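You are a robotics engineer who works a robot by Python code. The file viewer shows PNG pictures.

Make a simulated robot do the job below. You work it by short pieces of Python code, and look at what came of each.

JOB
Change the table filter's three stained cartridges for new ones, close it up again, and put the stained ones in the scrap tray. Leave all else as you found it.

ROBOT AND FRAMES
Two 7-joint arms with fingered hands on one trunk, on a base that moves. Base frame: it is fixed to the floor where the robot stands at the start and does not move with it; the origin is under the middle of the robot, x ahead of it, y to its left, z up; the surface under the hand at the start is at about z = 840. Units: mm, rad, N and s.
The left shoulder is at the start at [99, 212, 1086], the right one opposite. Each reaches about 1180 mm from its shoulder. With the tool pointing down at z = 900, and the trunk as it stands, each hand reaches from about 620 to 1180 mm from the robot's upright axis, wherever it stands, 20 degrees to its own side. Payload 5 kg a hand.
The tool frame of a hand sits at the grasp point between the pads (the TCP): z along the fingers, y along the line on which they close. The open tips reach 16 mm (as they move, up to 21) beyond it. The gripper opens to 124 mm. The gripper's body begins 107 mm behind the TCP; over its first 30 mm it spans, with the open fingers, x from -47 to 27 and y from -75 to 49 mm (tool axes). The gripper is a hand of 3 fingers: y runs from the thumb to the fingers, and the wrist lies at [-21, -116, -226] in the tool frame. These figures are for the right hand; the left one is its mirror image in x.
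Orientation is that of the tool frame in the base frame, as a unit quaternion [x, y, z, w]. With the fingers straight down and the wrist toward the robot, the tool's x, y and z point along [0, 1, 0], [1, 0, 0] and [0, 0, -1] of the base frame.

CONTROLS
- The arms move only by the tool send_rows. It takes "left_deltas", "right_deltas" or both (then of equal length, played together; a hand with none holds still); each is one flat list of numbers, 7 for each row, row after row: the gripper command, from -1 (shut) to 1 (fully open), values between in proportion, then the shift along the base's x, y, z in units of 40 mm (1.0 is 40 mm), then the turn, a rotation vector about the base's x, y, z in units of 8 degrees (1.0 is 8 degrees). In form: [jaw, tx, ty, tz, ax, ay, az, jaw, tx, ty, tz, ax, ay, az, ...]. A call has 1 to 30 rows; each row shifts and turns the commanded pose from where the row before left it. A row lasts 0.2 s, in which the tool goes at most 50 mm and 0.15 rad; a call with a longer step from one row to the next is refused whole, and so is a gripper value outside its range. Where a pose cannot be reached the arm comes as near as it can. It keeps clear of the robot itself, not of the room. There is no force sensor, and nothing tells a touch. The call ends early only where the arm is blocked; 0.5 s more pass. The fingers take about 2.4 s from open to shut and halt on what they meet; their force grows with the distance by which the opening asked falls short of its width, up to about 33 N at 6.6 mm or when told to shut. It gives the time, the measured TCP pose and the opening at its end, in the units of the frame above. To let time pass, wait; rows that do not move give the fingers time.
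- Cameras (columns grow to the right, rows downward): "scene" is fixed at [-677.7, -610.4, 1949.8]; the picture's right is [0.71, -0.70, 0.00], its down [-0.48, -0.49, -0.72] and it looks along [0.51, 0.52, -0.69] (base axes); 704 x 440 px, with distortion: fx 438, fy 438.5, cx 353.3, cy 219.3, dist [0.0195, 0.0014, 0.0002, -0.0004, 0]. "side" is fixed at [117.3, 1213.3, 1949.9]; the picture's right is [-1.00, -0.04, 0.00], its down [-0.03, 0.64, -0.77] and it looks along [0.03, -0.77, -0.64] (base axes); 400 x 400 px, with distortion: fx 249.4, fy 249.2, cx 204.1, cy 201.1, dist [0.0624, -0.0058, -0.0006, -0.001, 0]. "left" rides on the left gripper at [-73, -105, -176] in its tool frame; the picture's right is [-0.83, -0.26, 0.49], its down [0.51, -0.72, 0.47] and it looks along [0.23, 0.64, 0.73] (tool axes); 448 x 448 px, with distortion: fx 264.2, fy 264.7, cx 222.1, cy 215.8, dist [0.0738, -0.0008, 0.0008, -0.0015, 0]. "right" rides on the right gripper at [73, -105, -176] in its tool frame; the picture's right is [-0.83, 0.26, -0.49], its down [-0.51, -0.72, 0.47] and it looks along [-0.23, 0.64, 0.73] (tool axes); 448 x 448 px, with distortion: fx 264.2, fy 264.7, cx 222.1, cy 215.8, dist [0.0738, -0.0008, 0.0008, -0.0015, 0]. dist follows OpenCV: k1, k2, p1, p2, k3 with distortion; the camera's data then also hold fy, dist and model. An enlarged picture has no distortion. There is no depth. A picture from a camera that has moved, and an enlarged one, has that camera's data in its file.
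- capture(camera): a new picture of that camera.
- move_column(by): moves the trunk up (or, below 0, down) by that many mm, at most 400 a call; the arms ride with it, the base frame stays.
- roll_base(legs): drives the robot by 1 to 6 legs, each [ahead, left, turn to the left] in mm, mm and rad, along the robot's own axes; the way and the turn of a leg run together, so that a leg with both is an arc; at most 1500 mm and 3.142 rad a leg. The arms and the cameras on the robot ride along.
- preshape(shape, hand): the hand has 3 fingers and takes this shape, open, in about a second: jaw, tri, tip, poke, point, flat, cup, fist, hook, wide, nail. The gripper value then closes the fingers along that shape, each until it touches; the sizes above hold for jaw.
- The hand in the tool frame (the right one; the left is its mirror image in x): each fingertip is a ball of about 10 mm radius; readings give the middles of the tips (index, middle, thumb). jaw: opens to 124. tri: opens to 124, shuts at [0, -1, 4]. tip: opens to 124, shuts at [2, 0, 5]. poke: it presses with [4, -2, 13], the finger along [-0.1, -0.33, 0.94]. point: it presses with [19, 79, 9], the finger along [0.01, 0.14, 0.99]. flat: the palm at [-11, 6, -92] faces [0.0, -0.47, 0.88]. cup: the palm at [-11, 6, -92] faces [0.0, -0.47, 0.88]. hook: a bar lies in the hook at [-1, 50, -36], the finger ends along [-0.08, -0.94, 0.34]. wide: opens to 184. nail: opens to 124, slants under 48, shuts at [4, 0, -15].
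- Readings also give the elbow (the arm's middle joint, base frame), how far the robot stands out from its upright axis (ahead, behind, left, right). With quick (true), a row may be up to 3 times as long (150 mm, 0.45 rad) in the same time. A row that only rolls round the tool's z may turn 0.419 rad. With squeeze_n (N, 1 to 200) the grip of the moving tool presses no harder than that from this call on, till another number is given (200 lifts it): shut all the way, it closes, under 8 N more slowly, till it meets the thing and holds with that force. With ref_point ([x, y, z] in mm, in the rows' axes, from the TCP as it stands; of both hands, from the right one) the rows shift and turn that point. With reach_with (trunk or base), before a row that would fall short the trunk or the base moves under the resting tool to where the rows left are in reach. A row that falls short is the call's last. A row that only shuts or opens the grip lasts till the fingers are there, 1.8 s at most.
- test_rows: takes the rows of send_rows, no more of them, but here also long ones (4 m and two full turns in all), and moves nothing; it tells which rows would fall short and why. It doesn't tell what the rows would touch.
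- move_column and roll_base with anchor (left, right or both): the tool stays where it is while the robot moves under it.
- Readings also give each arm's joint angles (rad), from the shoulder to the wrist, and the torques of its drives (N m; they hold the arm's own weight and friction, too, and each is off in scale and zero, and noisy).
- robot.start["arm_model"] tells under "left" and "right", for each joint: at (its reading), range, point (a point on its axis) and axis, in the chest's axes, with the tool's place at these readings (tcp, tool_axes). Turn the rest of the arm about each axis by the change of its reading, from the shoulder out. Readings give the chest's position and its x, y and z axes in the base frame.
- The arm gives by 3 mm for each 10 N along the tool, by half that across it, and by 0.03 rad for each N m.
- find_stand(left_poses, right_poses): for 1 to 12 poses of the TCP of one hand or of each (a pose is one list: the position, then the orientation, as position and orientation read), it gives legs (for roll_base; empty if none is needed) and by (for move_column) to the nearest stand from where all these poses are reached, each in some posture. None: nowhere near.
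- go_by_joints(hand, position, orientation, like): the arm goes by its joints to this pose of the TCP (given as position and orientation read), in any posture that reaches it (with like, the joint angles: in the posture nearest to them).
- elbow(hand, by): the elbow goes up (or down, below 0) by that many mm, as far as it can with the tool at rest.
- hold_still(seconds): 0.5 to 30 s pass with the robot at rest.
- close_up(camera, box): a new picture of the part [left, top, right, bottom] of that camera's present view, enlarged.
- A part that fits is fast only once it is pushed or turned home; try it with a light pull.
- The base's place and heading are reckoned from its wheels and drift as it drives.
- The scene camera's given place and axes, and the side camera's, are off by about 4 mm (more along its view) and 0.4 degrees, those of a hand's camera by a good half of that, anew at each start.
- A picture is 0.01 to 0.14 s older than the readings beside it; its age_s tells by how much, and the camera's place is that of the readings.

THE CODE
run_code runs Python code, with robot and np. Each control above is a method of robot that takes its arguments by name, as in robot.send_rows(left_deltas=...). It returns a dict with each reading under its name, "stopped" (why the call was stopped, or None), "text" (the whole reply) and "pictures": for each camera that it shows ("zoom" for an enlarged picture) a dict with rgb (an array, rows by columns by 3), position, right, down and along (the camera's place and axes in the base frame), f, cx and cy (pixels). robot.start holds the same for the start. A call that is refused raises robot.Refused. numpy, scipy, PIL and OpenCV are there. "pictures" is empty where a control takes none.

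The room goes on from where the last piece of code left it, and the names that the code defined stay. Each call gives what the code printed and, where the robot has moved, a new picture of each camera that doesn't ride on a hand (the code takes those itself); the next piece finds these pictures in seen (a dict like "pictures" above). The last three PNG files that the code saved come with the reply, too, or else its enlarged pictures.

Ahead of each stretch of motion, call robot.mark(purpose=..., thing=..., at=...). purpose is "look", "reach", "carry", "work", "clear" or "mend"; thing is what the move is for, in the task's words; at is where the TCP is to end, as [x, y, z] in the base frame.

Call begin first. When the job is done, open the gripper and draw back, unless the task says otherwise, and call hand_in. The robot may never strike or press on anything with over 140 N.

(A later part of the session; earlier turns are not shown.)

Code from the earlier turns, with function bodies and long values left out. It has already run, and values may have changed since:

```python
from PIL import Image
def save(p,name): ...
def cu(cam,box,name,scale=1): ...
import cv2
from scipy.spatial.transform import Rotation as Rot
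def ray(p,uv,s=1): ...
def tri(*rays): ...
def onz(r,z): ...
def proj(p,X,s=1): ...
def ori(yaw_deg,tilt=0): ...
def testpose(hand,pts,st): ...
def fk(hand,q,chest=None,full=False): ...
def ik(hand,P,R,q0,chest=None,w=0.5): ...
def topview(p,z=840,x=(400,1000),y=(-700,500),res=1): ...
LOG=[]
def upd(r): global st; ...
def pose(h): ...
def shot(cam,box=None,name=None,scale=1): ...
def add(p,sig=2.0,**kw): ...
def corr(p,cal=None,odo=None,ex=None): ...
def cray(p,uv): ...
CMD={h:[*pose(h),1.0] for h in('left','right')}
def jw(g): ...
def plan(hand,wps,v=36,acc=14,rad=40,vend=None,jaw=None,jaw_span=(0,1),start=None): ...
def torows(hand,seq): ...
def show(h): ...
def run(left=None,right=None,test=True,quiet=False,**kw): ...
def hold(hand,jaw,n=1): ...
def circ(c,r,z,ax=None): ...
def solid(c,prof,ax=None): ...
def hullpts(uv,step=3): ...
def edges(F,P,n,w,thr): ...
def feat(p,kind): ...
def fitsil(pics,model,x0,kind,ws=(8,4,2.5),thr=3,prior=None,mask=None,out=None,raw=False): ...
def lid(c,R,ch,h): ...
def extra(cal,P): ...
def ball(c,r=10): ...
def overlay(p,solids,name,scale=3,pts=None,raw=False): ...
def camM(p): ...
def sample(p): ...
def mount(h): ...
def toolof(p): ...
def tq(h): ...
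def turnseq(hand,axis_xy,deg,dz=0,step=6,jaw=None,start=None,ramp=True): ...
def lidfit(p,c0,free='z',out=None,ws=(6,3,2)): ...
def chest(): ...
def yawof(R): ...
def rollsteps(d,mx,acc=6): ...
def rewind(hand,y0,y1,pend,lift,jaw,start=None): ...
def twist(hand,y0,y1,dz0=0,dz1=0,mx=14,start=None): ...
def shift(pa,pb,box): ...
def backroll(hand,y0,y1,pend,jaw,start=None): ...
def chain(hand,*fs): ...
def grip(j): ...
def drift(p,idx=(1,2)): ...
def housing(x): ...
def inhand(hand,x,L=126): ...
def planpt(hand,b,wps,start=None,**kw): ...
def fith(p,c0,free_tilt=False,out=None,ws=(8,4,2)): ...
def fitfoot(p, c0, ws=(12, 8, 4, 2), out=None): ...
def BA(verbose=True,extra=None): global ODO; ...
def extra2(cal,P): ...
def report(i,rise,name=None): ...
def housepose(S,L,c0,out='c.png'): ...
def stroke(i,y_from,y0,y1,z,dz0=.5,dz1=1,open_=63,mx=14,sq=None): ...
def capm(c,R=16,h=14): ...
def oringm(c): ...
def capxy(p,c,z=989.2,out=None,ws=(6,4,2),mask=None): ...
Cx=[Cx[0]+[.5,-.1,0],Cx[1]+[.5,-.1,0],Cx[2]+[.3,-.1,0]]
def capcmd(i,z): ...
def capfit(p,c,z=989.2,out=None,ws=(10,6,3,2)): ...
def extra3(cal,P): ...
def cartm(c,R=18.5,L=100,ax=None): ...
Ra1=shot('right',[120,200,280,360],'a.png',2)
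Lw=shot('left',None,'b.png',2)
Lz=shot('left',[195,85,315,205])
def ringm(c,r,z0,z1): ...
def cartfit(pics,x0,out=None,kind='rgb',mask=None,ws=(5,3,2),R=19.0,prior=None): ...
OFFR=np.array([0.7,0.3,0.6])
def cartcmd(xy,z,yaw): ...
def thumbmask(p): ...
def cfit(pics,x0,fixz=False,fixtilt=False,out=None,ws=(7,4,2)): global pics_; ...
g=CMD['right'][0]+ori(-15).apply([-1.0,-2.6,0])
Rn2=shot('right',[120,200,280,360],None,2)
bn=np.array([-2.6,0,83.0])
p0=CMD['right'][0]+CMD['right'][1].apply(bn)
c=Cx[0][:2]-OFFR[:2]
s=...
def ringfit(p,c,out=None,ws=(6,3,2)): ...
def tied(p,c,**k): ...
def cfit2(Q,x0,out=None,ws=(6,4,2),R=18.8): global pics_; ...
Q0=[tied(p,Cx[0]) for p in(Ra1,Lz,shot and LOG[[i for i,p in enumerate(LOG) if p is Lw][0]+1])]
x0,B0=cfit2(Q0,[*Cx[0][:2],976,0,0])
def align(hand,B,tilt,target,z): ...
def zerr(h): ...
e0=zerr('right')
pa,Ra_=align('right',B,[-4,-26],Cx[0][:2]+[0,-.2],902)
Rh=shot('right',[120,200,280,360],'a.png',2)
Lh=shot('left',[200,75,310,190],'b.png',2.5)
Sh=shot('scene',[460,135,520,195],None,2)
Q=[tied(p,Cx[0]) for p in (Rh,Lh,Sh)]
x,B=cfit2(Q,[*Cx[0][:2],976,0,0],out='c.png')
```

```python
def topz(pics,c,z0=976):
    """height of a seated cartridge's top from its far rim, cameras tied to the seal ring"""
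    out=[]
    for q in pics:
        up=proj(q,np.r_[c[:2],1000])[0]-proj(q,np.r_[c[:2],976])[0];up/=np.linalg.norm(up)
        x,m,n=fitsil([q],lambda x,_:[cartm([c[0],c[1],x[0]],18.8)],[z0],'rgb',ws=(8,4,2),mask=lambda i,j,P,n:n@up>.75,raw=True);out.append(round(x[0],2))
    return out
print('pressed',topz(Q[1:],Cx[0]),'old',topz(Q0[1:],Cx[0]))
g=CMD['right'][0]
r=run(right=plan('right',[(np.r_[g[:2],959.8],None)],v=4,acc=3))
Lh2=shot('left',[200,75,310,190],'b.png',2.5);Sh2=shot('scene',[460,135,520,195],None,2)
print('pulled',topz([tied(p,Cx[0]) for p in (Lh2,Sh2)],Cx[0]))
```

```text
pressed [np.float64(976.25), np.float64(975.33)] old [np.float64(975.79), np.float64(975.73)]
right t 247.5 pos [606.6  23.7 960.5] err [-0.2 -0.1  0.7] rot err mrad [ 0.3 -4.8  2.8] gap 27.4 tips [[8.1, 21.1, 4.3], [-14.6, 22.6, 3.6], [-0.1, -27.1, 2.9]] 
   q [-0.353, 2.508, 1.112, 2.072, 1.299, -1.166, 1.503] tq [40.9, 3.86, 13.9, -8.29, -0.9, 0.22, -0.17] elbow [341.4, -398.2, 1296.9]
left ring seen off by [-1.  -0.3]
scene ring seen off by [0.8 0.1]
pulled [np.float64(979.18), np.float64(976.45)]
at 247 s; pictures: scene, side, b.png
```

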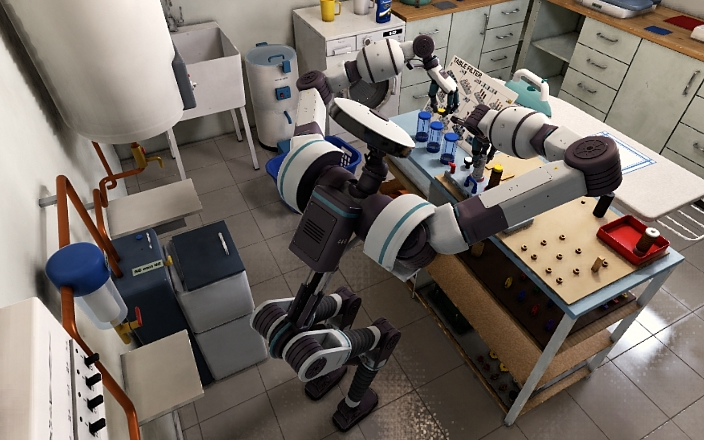

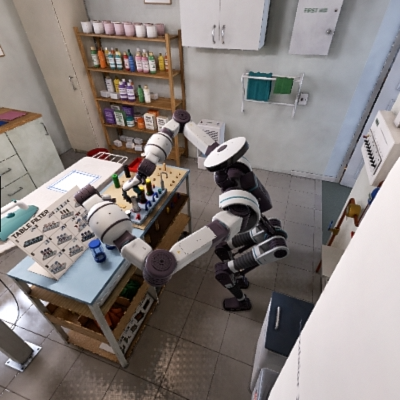

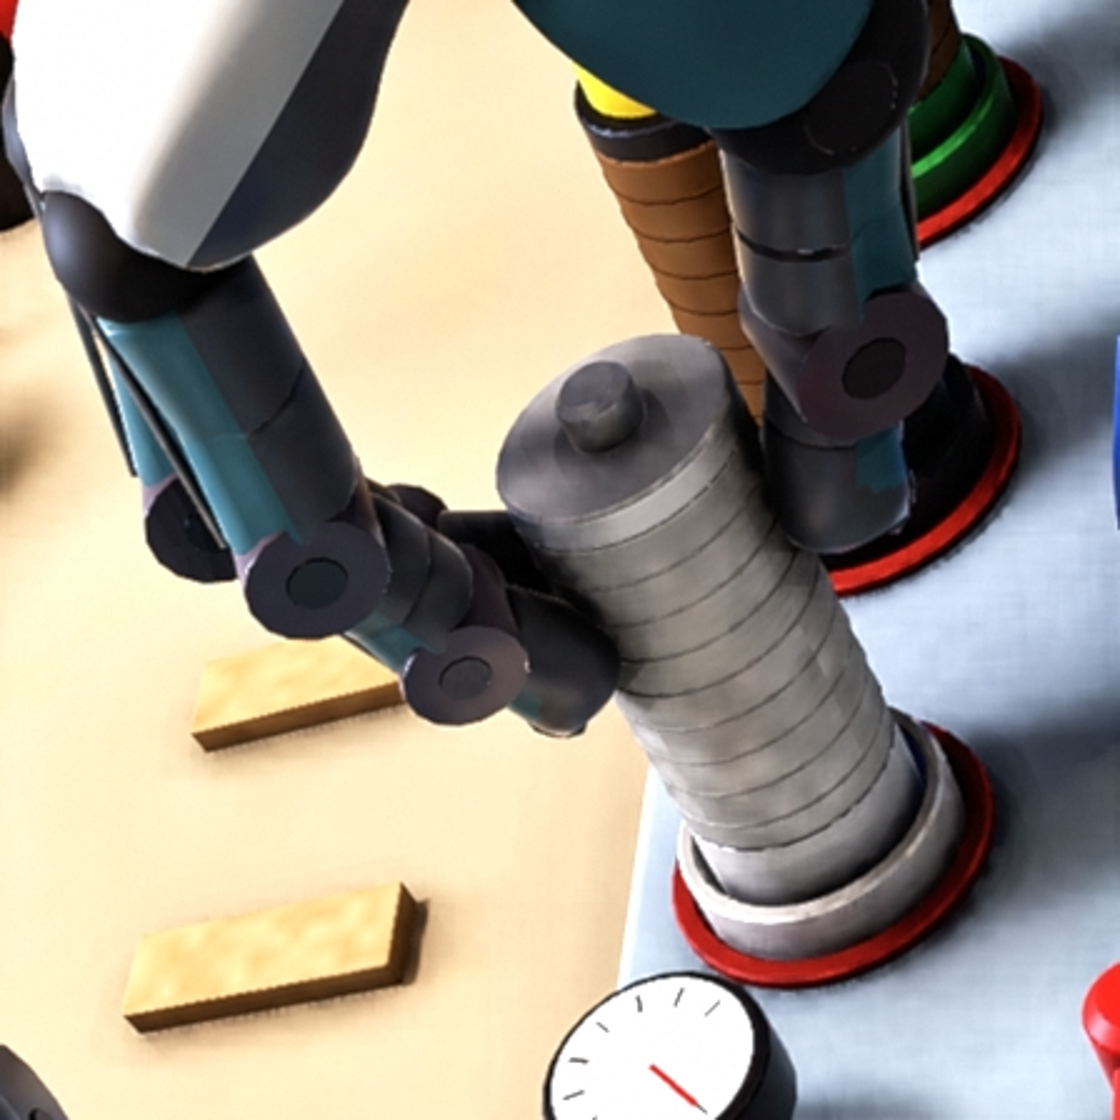

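```python
def crop(q,X,half,size=450):
    # virtual view centred on X, about 'half' mm to each side
    d=X-q['position'];dist=np.linalg.norm(d);d/=dist;r=np.cross(d,[0,0,1.]);r/=np.linalg.norm(r);dn=np.cross(d,r)
    g=(np.arange(size)-size/2+.5)/size*2*half;U,V=np.meshgrid(g,g)
    Pw=X+U.ravel()[:,None]*r+V.ravel()[:,None]*dn
    uv=proj(q,Pw).reshape(size,size,2).astype(np.float32)
    im=cv2.remap(q['rgb'],uv[...,0],uv[...,1],cv2.INTER_CUBIC)
    cv2.line(im,(size//2,0),(size//2,size),(255,0,255),1);cv2.line(im,(0,size//2),(size,size//2),(255,0,255),1);return im
QL=[Q0[1],Q[1],tied(Lh2,Cx[0])];QS=[Q0[2],Q[2],tied(Sh2,Cx[0])]
c=Cx[0]
Image.fromarray(np.vstack([np.hstack([crop(q,np.r_[c[:2],976],26) for q in QL]),np.hstack([crop(q,np.r_[c[:2],888],32) for q in QL])])).save('a.png')
Image.fromarray(np.vstack([np.hstack([crop(q,np.r_[c[:2],976],26) for q in QS]),np.hstack([crop(q,np.r_[c[:2],888],32) for q in QS])])).save('b.png')
```

```text
left ring seen off by [-1.  -0.3]
scene ring seen off by [0.8 0.1]
at 247 s; pictures: a.png, b.png
```

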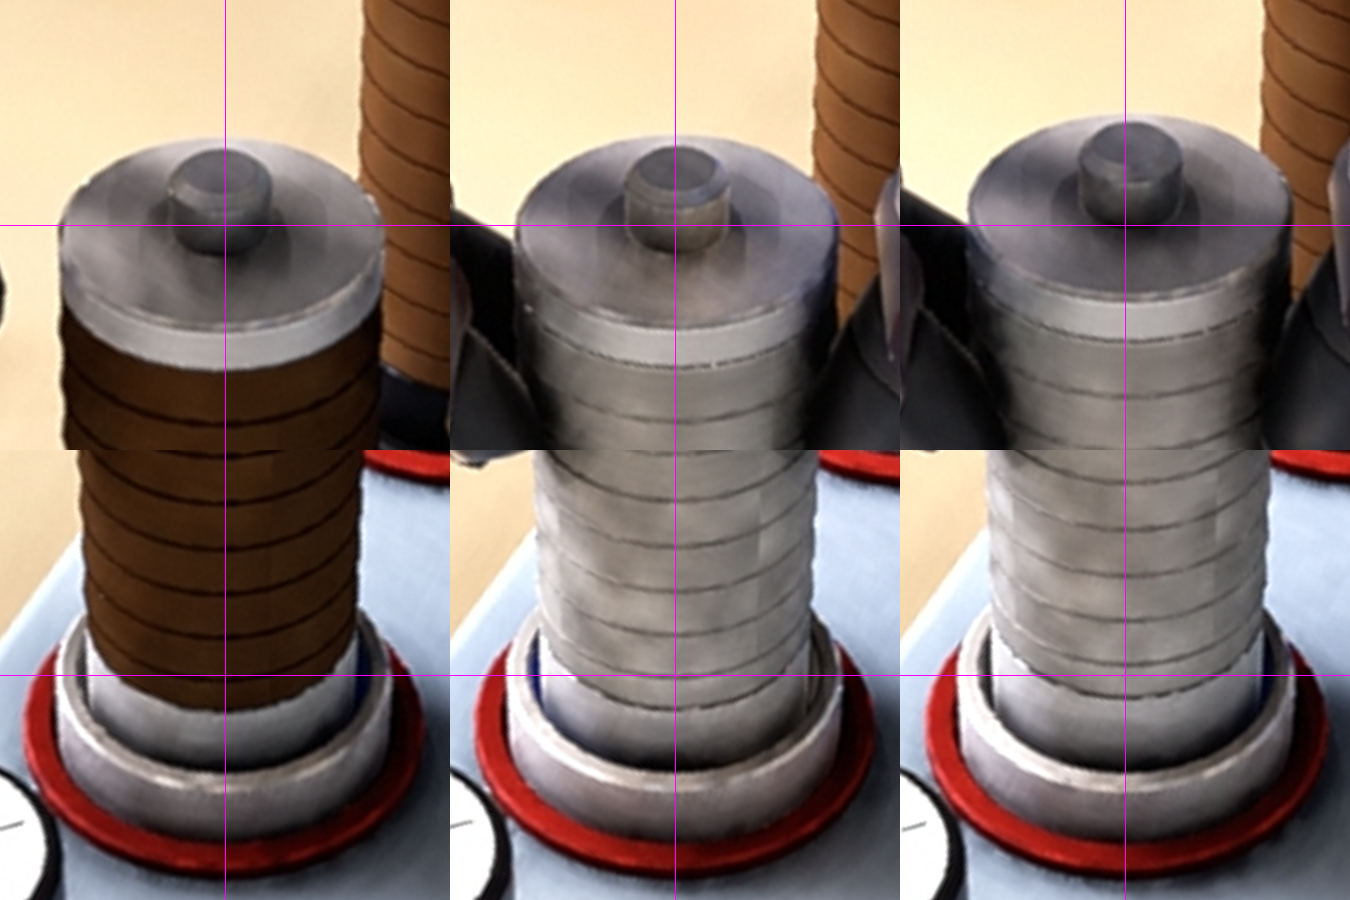

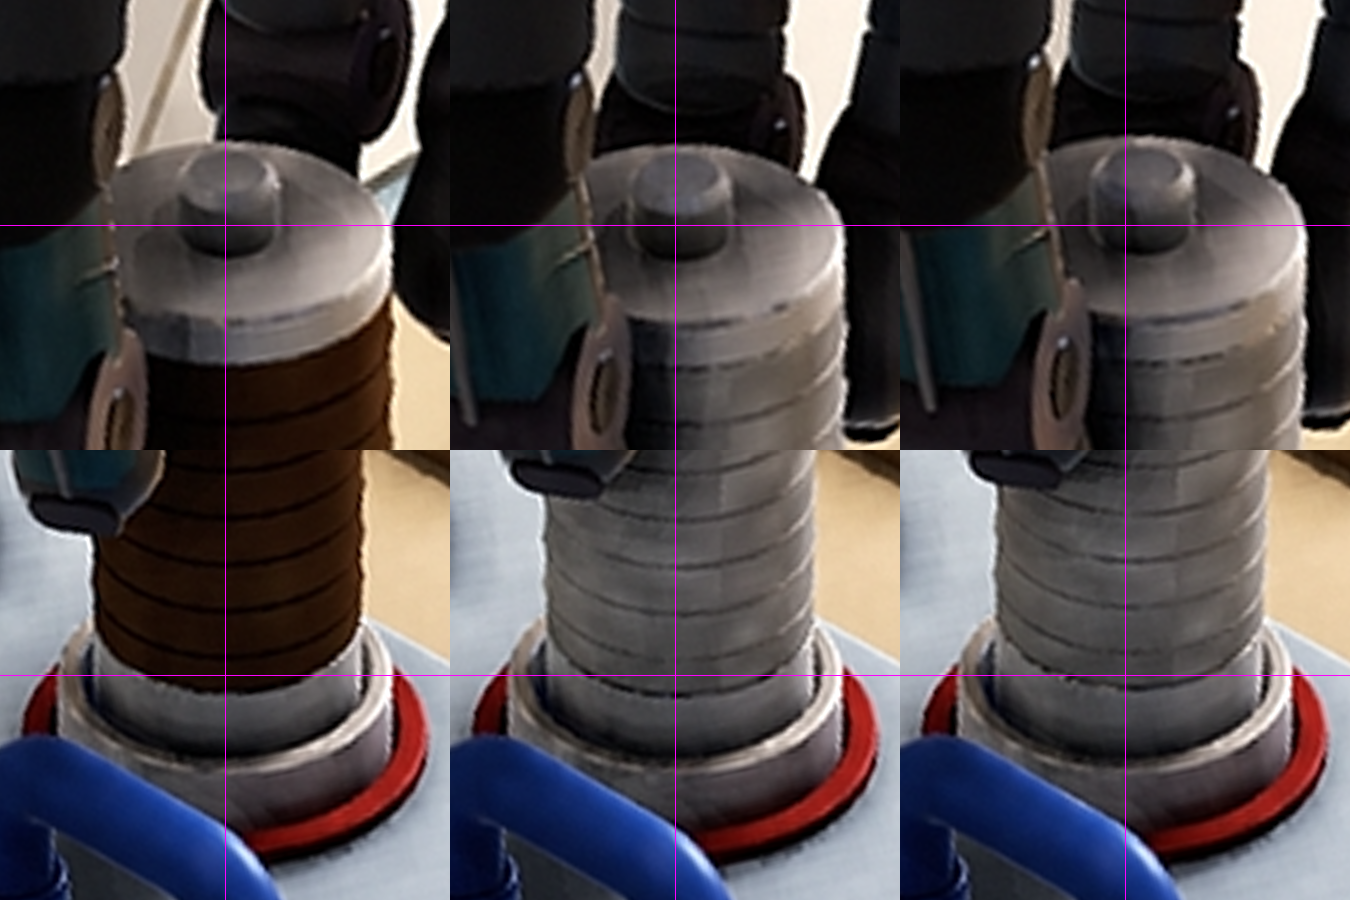

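```python
robot.mark(purpose='work',thing='new white sediment cartridge',at=[float(Cx[0][0]),float(Cx[0][1]),958.0])
g=CMD['right'][0]
r=run(right=plan('right',[(g+[0,0,23],None)],v=10,acc=6))
Rh=shot('right',[120,200,280,360],None,2)
Lh=shot('left',[200,75,310,190],None,2.5)
Sh=shot('scene',[460,135,520,195],None,2)
Q=[tied(p,Cx[0]) for p in (Rh,Lh,Sh)]
x,B=cfit2(Q,[*Cx[0][:2],1001.5,0,0],out='c.png');print(B[:2]-Cx[0][:2])
Image.fromarray(np.vstack([np.hstack([crop(q,np.r_[c[:2],1001.5],26) for q in Q]),np.hstack([crop(q,np.r_[c[:2],896],32) for q in Q])])).save('a.png')
```

```text
right t 248.5 pos [606.9  24.5 983.1] err [0.1 0.7 0.3] rot err mrad [ 0.3 -4.8  2.8] gap 27.4 tips [[8.1, 21.1, 4.3], [-14.6, 22.6, 3.6], [-0.1, -27.1, 2.9]] 
   q [-0.325, 2.503, 1.136, 2.061, 1.346, -1.185, 1.468] tq [39.31, 5.33, 13.97, -9.05, -0.92, 0.4, -0.1] elbow [334.5, -400.3, 1304.7]
right ring seen off by [-0.6  0.1]
left ring seen off by [-1.1 -0.1]
scene ring seen off by [1. 0.]
top [ 607.4   19.8 1000.2] tilt [1.5 3.8] bottom [607.1  20.  900.3] res 0.62
[-0.6 -2.5]
at 249 s; pictures: scene, side, c.png, a.png
```

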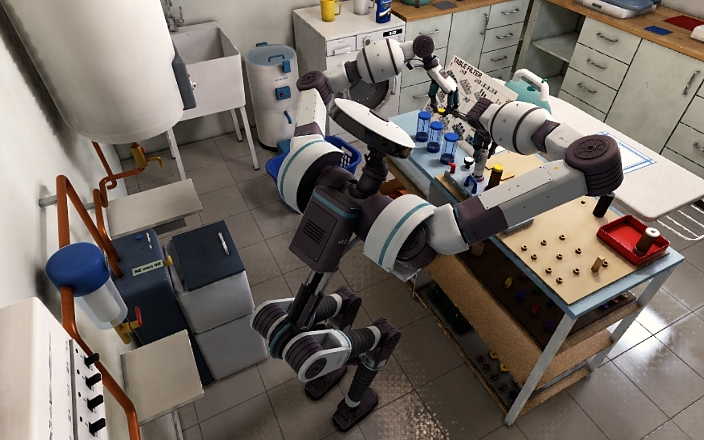

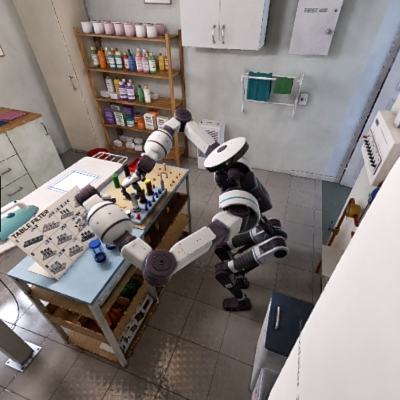

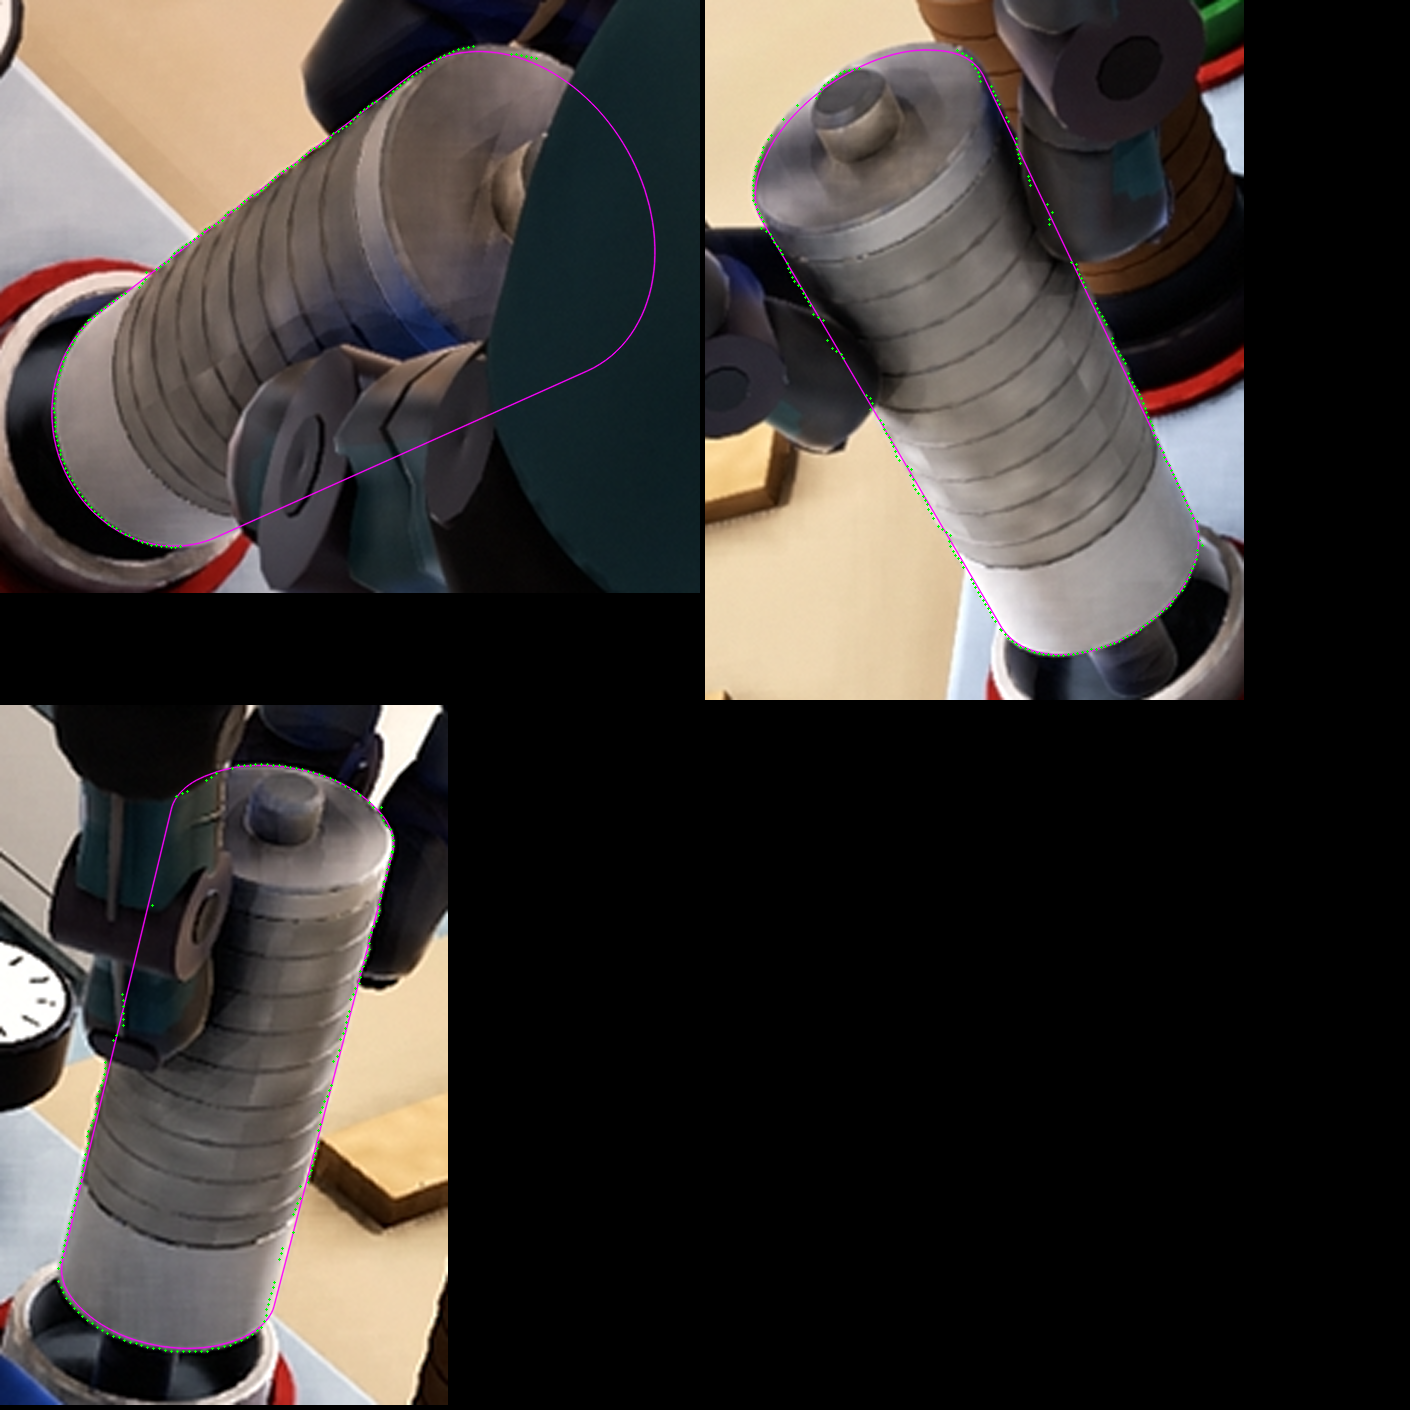

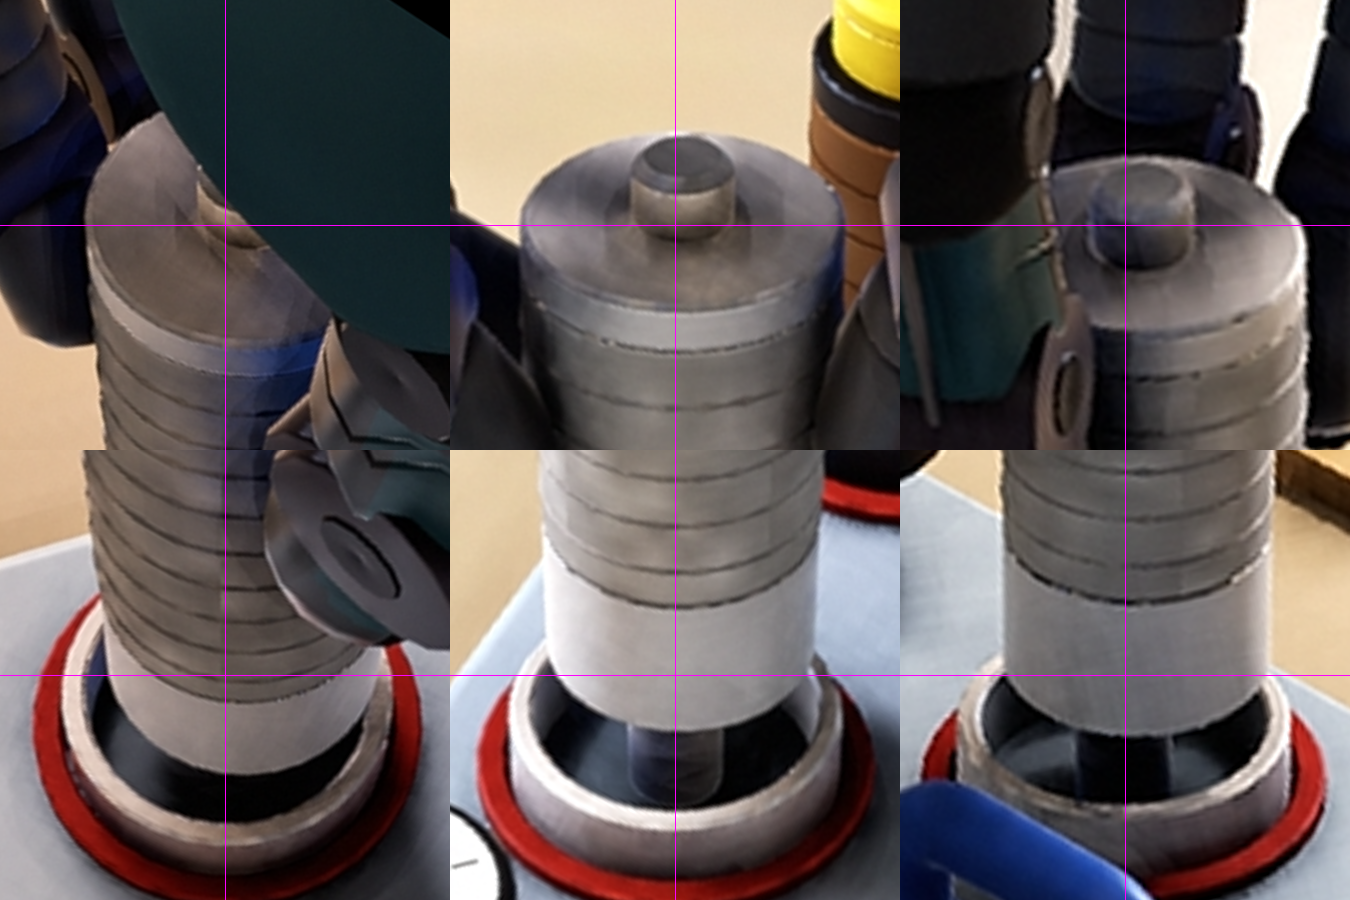

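```python
def look3(z0,c,cams=('left','scene'),boxL=[200,75,310,190],boxS=[460,135,520,195]):
    ps=[shot(k,{'left':boxL,'scene':boxS,'right':[120,200,280,360]}[k],None,2) for k in cams]
    Q=[]
    for p in ps:
        x=ringfit(p,c);q=corr(p);q['position']=q['position']+np.r_[c[:2]-x,0];Q.append(q)
    return Q
def topfit(Q,c,z0,out=None):
    ups=[]
    for q in Q:
        up=proj(q,np.r_[c[:2],1000])[0]-proj(q,np.r_[c[:2],976])[0];ups.append(up/np.linalg.norm(up))
    x,m,n=fitsil(Q,lambda x,_:[solid(x,[(17.8,0),(18.8,-1),(18.8,-5)])],[c[0],c[1],z0],'rgb',ws=(7,4,2),mask=lambda i,j,P,n:n@ups[i]>-.05,raw=True,out=out);return x-[c[0],c[1],0]
print('old ref',topfit(Q0[1:],c,976),'pressed1',topfit([QL[1],QS[1]],c,976),'pulled1',topfit([QL[2],QS[2]],c,978))
g=CMD['right'][0]+[0.7,2.2,0]
r=run(right=plan('right',[(g-[0,0,1],None,5),(np.r_[g[:2],959.3],None,6)],acc=4,rad=[1.5]))
Qa=look3(977,c);print('1 mm short',topfit(Qa,c,977))
r=run(right=plan('right',[(np.r_[g[:2],946.5],None,4)],acc=4))
Qb=look3(976,c);print('pressed',topfit(Qb,c,976))
Image.fromarray(np.vstack([np.hstack([crop(q,np.r_[c[:2],976],26) for q in (Q0[1],Qa[0],Qb[0])]),np.hstack([crop(q,np.r_[c[:2],976],26) for q in (Q0[2],Qa[1],Qb[1])])])).save('a.png')
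```

```text
old ref [  0.4  -0.4 975.5] pressed1 [ -0.1  -1.  975.6] pulled1 [ -0.3  -2.7 977.5]
right t 250.1 pos [607.2  26.4 959.2] err [-0.3  0.4 -0.1] rot err mrad [ 0.3 -4.8  2.8] gap 27.4 tips [[8.1, 21.1, 4.3], [-14.6, 22.6, 3.6], [-0.1, -27.1, 2.9]] 
   q [-0.349, 2.513, 1.112, 2.072, 1.304, -1.168, 1.504] tq [40.15, 3.65, 14.01, -8.09, -1.07, 0.46, -0.11] elbow [339.7, -397.1, 1297.6]
1 mm short [ -0.8  -0.4 977. ]
right t 251.2 pos [608.5  27.5 957.1] err [ 1.   1.5 10.6] rot err mrad [  1.7 -11.9   2.8] gap 28.1 tips [[7.9, 21.1, 5.3], [-14.7, 22.0, 2.6], [-0.1, -27.1, 2.9]] 
   q [-0.424, 2.492, 1.182, 2.072, 1.258, -1.216, 1.499] tq [27.41, 7.68, 5.4, -4.03, 0.35, 0.39, -0.25] elbow [352.3, -403.1, 1277.6]
pressed [  0.    0.9 975.5]
at 251 s; pictures: scene, side, a.png
```

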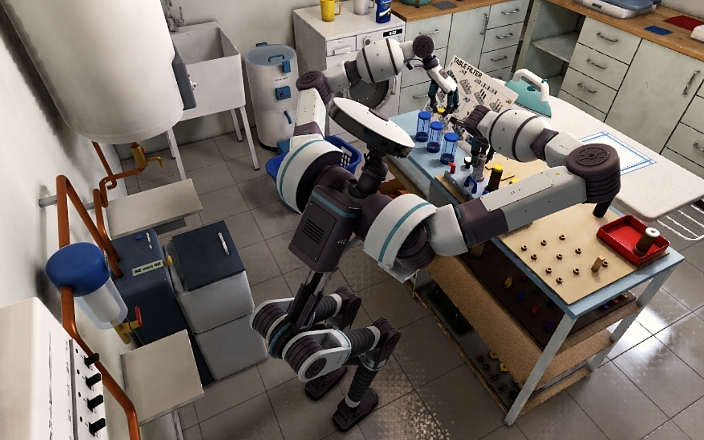

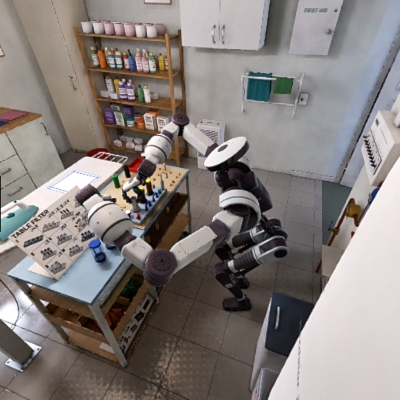

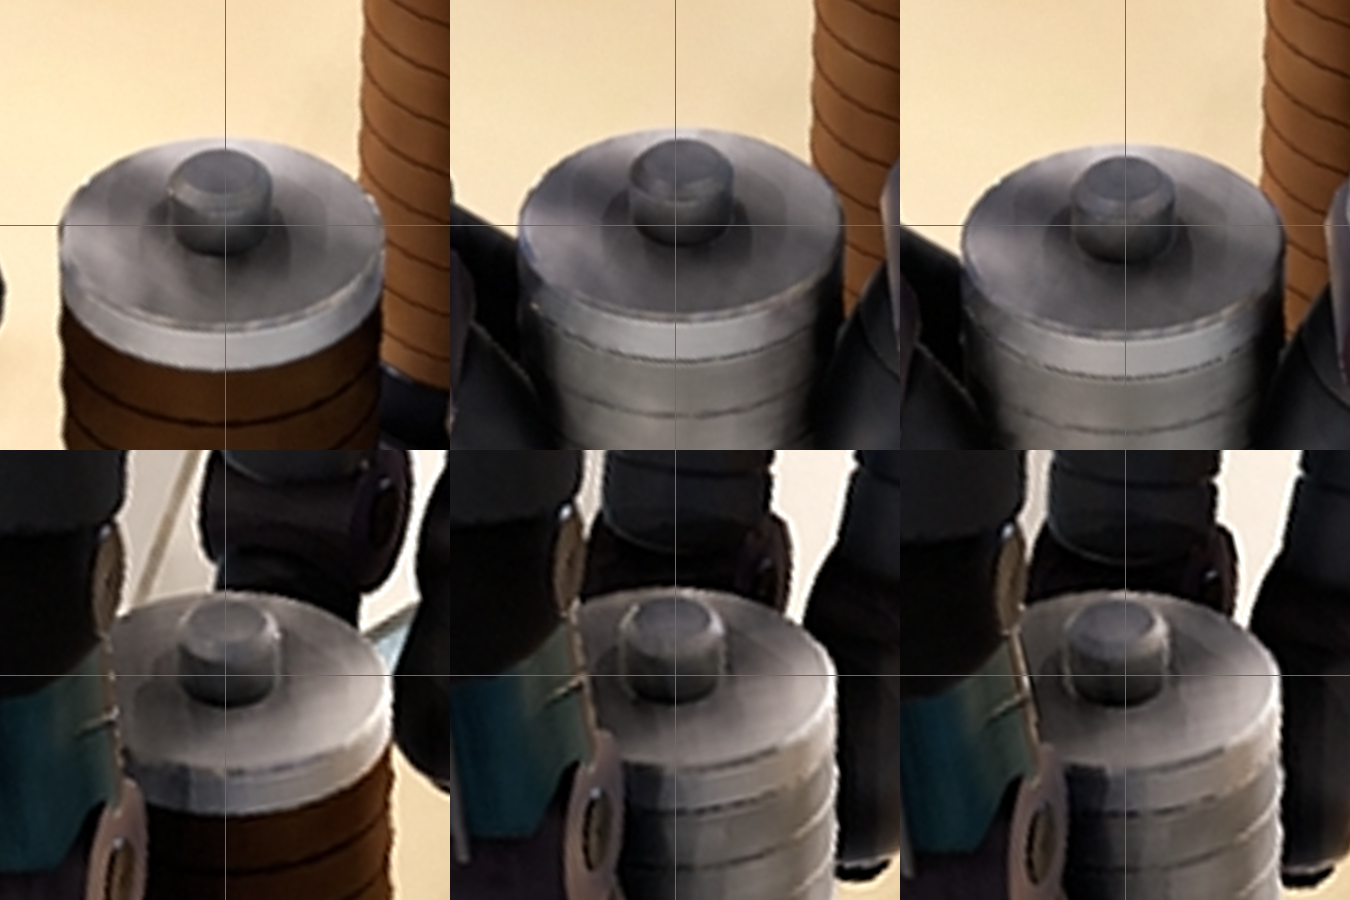

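```python
g=CMD['right'][0]
r=run(right=plan('right',[(np.r_[g[:2],958.6],None,4)],acc=3))
Qc=look3(976,c);print('light pull',topfit(Qc,c,976.3))
Image.fromarray(np.vstack([np.hstack([crop(q,np.r_[c[:2],976],26) for q in (Q0[1],Qb[0],Qc[0])]),np.hstack([crop(q,np.r_[c[:2],888],32) for q in (Q0[1],Qb[0],Qc[0])])])).save('a.png')
```

```text
right t 252.4 pos [607.4  28.2 956.6] err [-0.1  2.2 -2. ] rot err mrad [-1.1 -3.4  2.8] gap 27.8 tips [[7.9, 21.1, 5.3], [-15.8, 22.2, 4.1], [-0.1, -27.1, 2.9]] 
   q [-0.415, 2.494, 1.182, 2.07, 1.272, -1.218, 1.492] tq [40.76, 4.93, 14.33, -7.6, -0.88, 0.36, -0.2] elbow [350.4, -399.6, 1278.0]
light pull [  0.5   0.8 975.9]
at 252 s; pictures: scene, side, a.png
```

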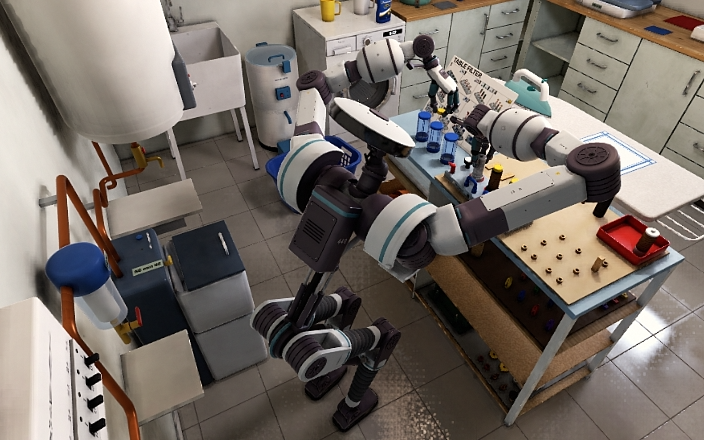

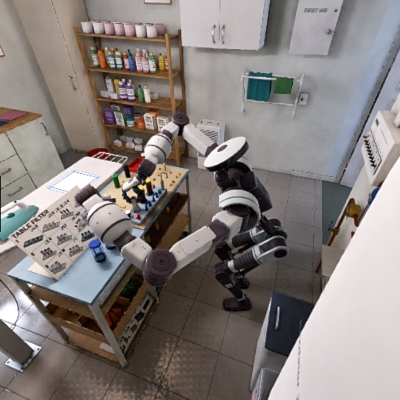

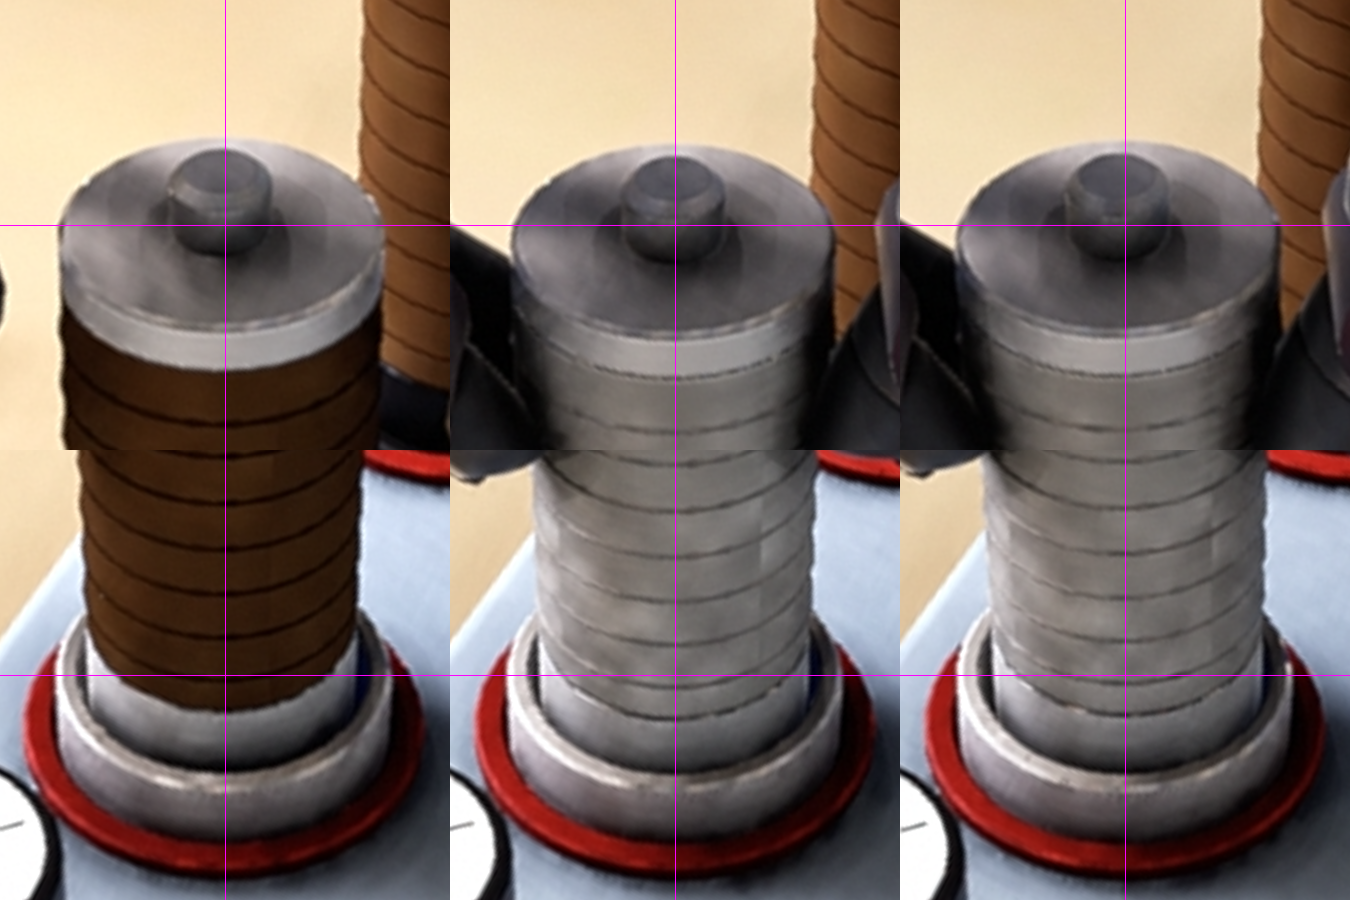

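```python
S=shot('scene',None,'a.png',1.5)
L=shot('left',[200,75,310,190],'b.png',1.5)
R_=shot('right',[120,200,280,360],'c.png',1.5)
```

```text
at 252 s; pictures: a.png, b.png, c.png
```

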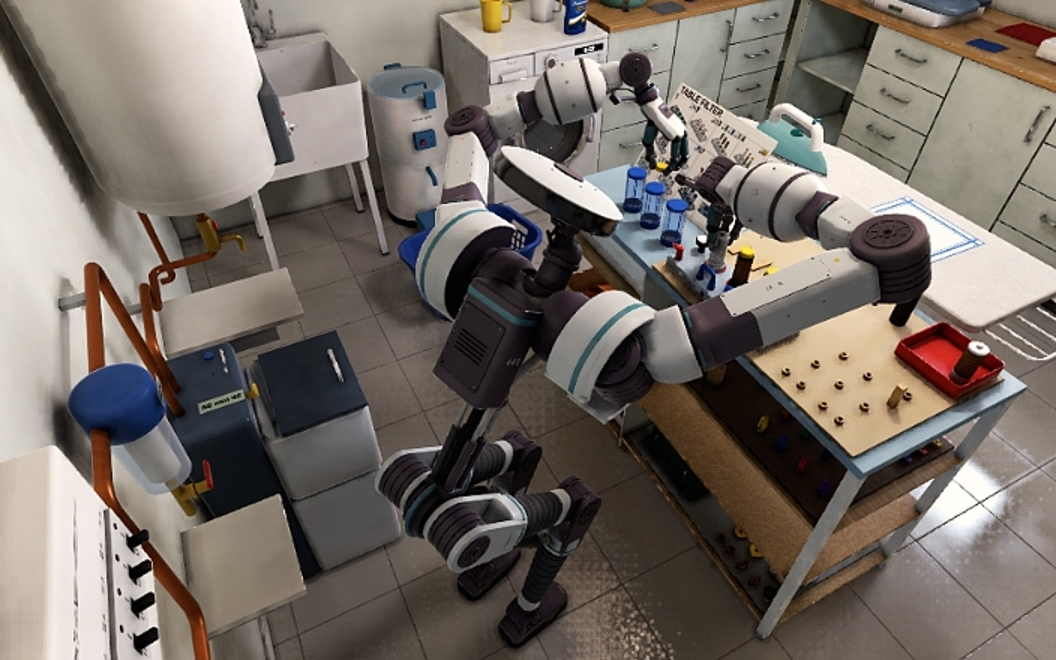

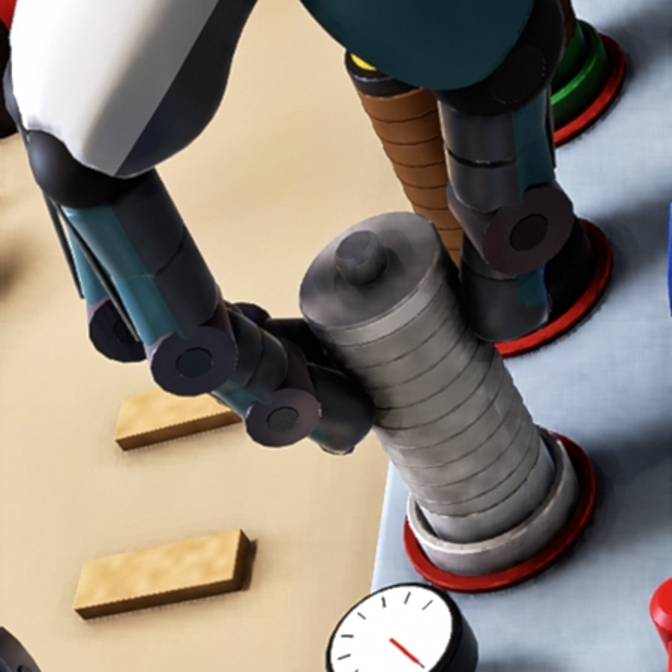

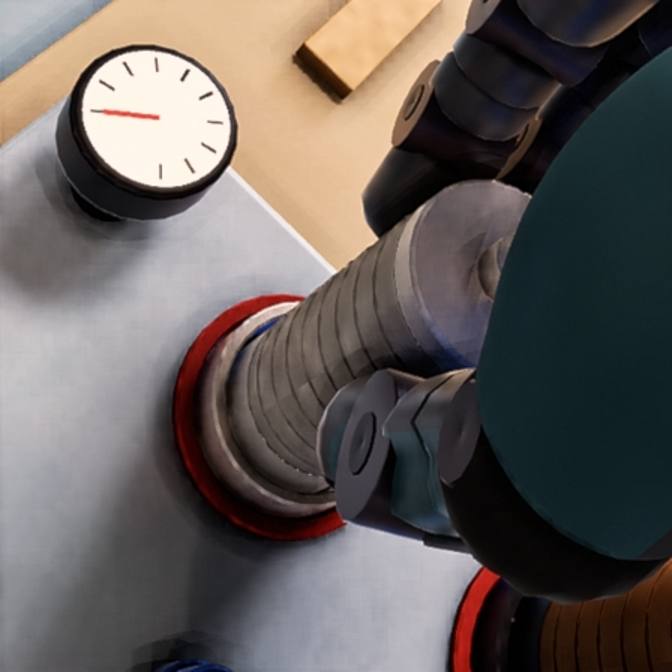

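```python
S=shot('scene',[425,45,525,145],'a.png',2)
L=shot('left',None,'b.png',2)
S2=shot('side',None,'c.png',2)
print(len(LOG))
import os;print(sorted(os.listdir('.')))
```

```text
135
['.link', '.mark', '.new', '.shown', 'a.png', 'b.png', 'c.png', 'now.json', 'pics', 'printed.txt']
at 252 s; pictures: a.png, b.png, c.png
```

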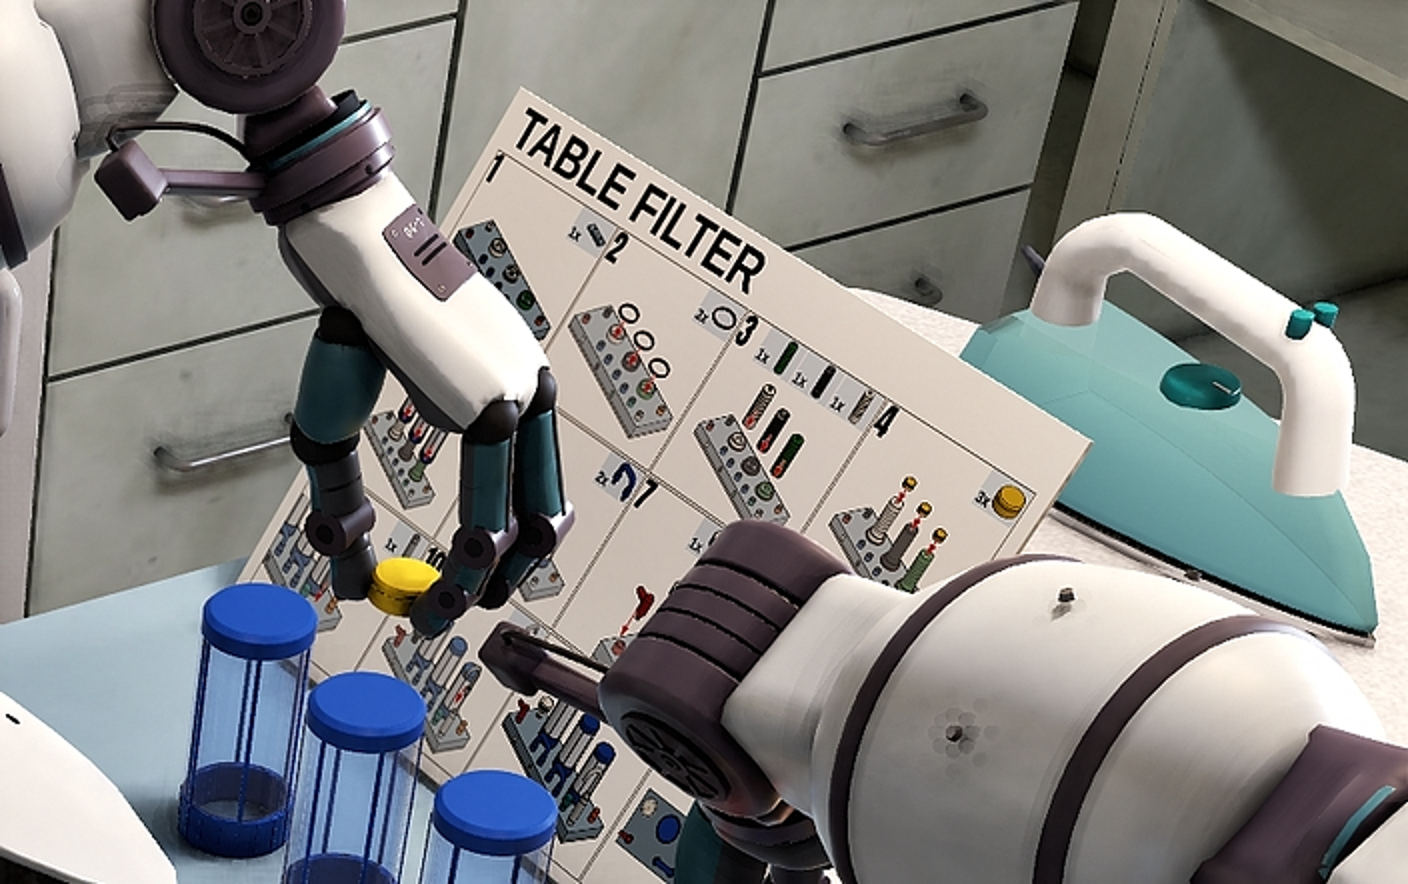

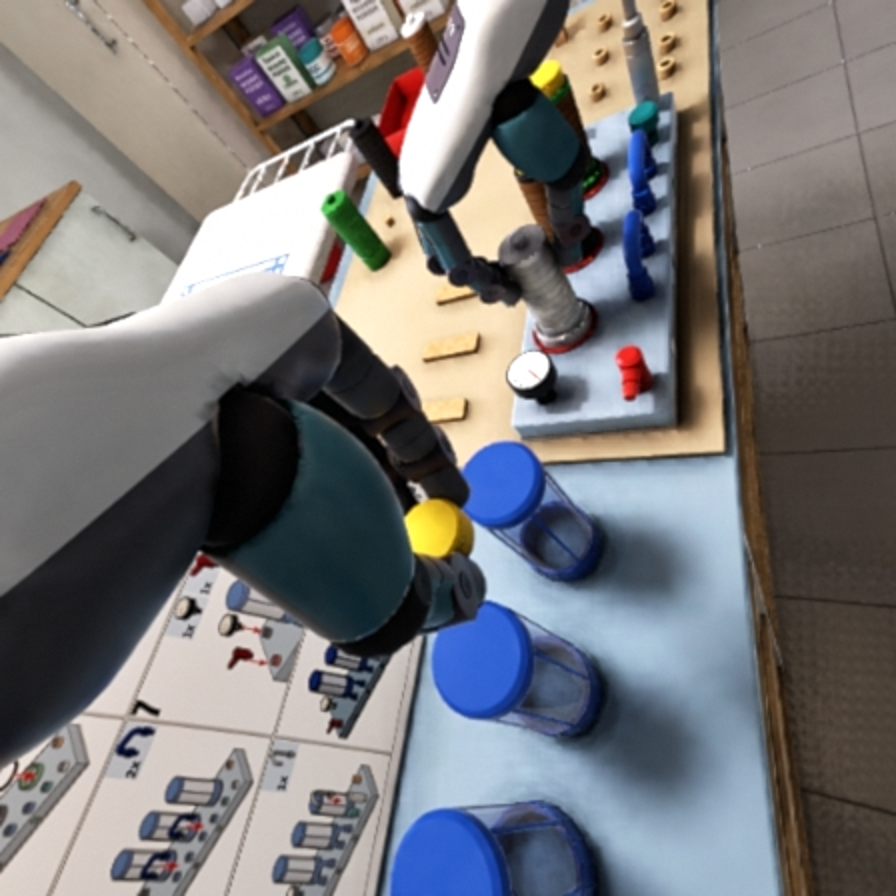

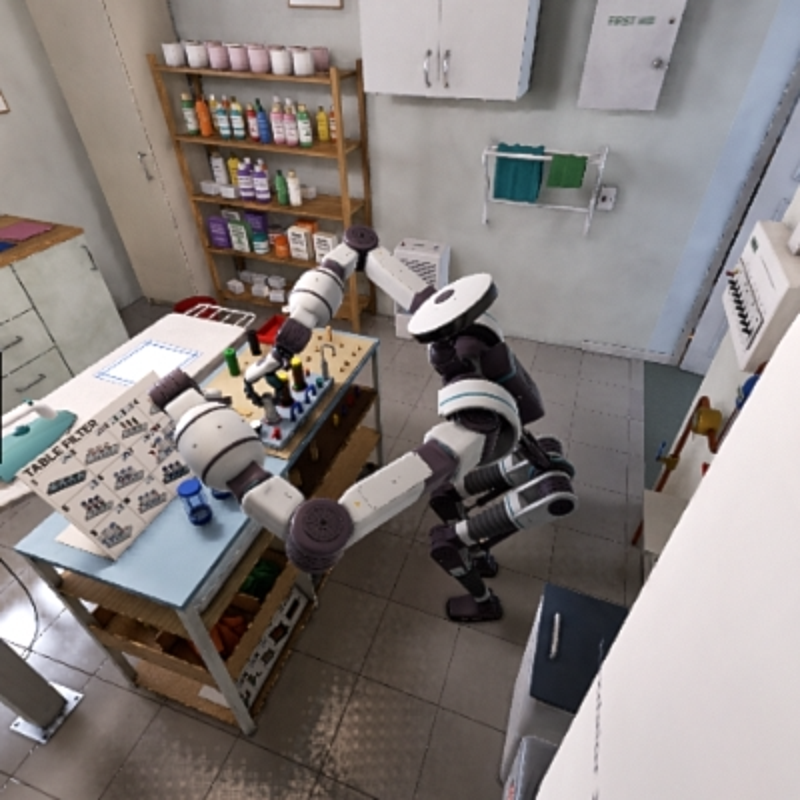

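```python
def reg(a,b,X,half_px):
    """shift (px) of patch about 3D point X from picture a to b"""
    u=proj(corr(a),X)[0];x0,y0=int(round(u[0]-half_px)),int(round(u[1]-half_px));n=2*half_px
    A=cv2.GaussianBlur(cv2.cvtColor(a['rgb'],cv2.COLOR_RGB2GRAY).astype(np.float32),(0,0),1.0)
    B=cv2.GaussianBlur(cv2.cvtColor(b['rgb'],cv2.COLOR_RGB2GRAY).astype(np.float32),(0,0),1.0)
    T=A[y0:y0+n,x0:x0+n];m=25
    r=cv2.matchTemplate(B[max(y0-m,0):y0+n+m,max(x0-m,0):x0+n+m],T,cv2.TM_CCOEFF_NORMED)
    j,i=np.unravel_index(r.argmax(),r.shape)
    def sub(l,c,rr): return 0.5*(l-rr)/(l-2*c+rr)
    dx=i-(x0-max(x0-m,0))+(sub(r[j,i-1],r[j,i],r[j,i+1]) if 0<i<r.shape[1]-1 else 0)
    dy=j-(y0-max(y0-m,0))+(sub(r[j-1,i],r[j,i],r[j+1,i]) if 0<j<r.shape[0]-1 else 0)
    return np.array([dx,dy]),r.max()
def dzpx(a,X): q=corr(a);return proj(q,X+[0,0,1.])[0]-proj(q,X)[0]
def rise(a,b,X,Xref,h=22,href=30):
    d,s=reg(a,b,X,h);d0,s0=reg(a,b,Xref,href);u=dzpx(a,X);e=d-d0
    print('  shift',d.round(2),round(float(s),3),'ref',d0.round(2),round(float(s0),3),'px/mm',u.round(2),'=> rise %.2f side px %.2f'%(e@u/(u@u),np.cross(u,e)/np.linalg.norm(u)))
    return e@u/(u@u)
BL1=[200,75,310,190]
La=shot('left',BL1)
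robot.mark(purpose='work',thing='new white cartridge: light pull check',at=[607.5,26,959.8])
p,R,j=CMD['right']
run(right=[(p+[0,0,1.2],R,-1)]*2)
Lb=shot('left',BL1,'b.png',1.5)
rise(La,Lb,np.r_[Cx[0][:2],979],np.array([637,88,916.]))
```

```text
right t 252.9 pos [608.5  27.9 960.9] err [1.  1.9 1.1] rot err mrad [-2.5 -4.8  2.9] gap 27.8 tips [[7.9, 21.1, 5.3], [-15.8, 22.2, 4.1], [-0.1, -27.1, 2.9]] 
   q [-0.414, 2.494, 1.182, 2.068, 1.276, -1.218, 1.491] tq [40.73, 4.1, 14.86, -7.18, -0.9, 0.38, -0.17] elbow [349.7, -402.0, 1279.4]
  shift [-2.2 -4. ] 0.996 ref [0.1 0. ] 0.986 px/mm [-1.1 -2. ] => rise 2.04 side px -0.16
at 253 s; pictures: scene, side, b.png
```

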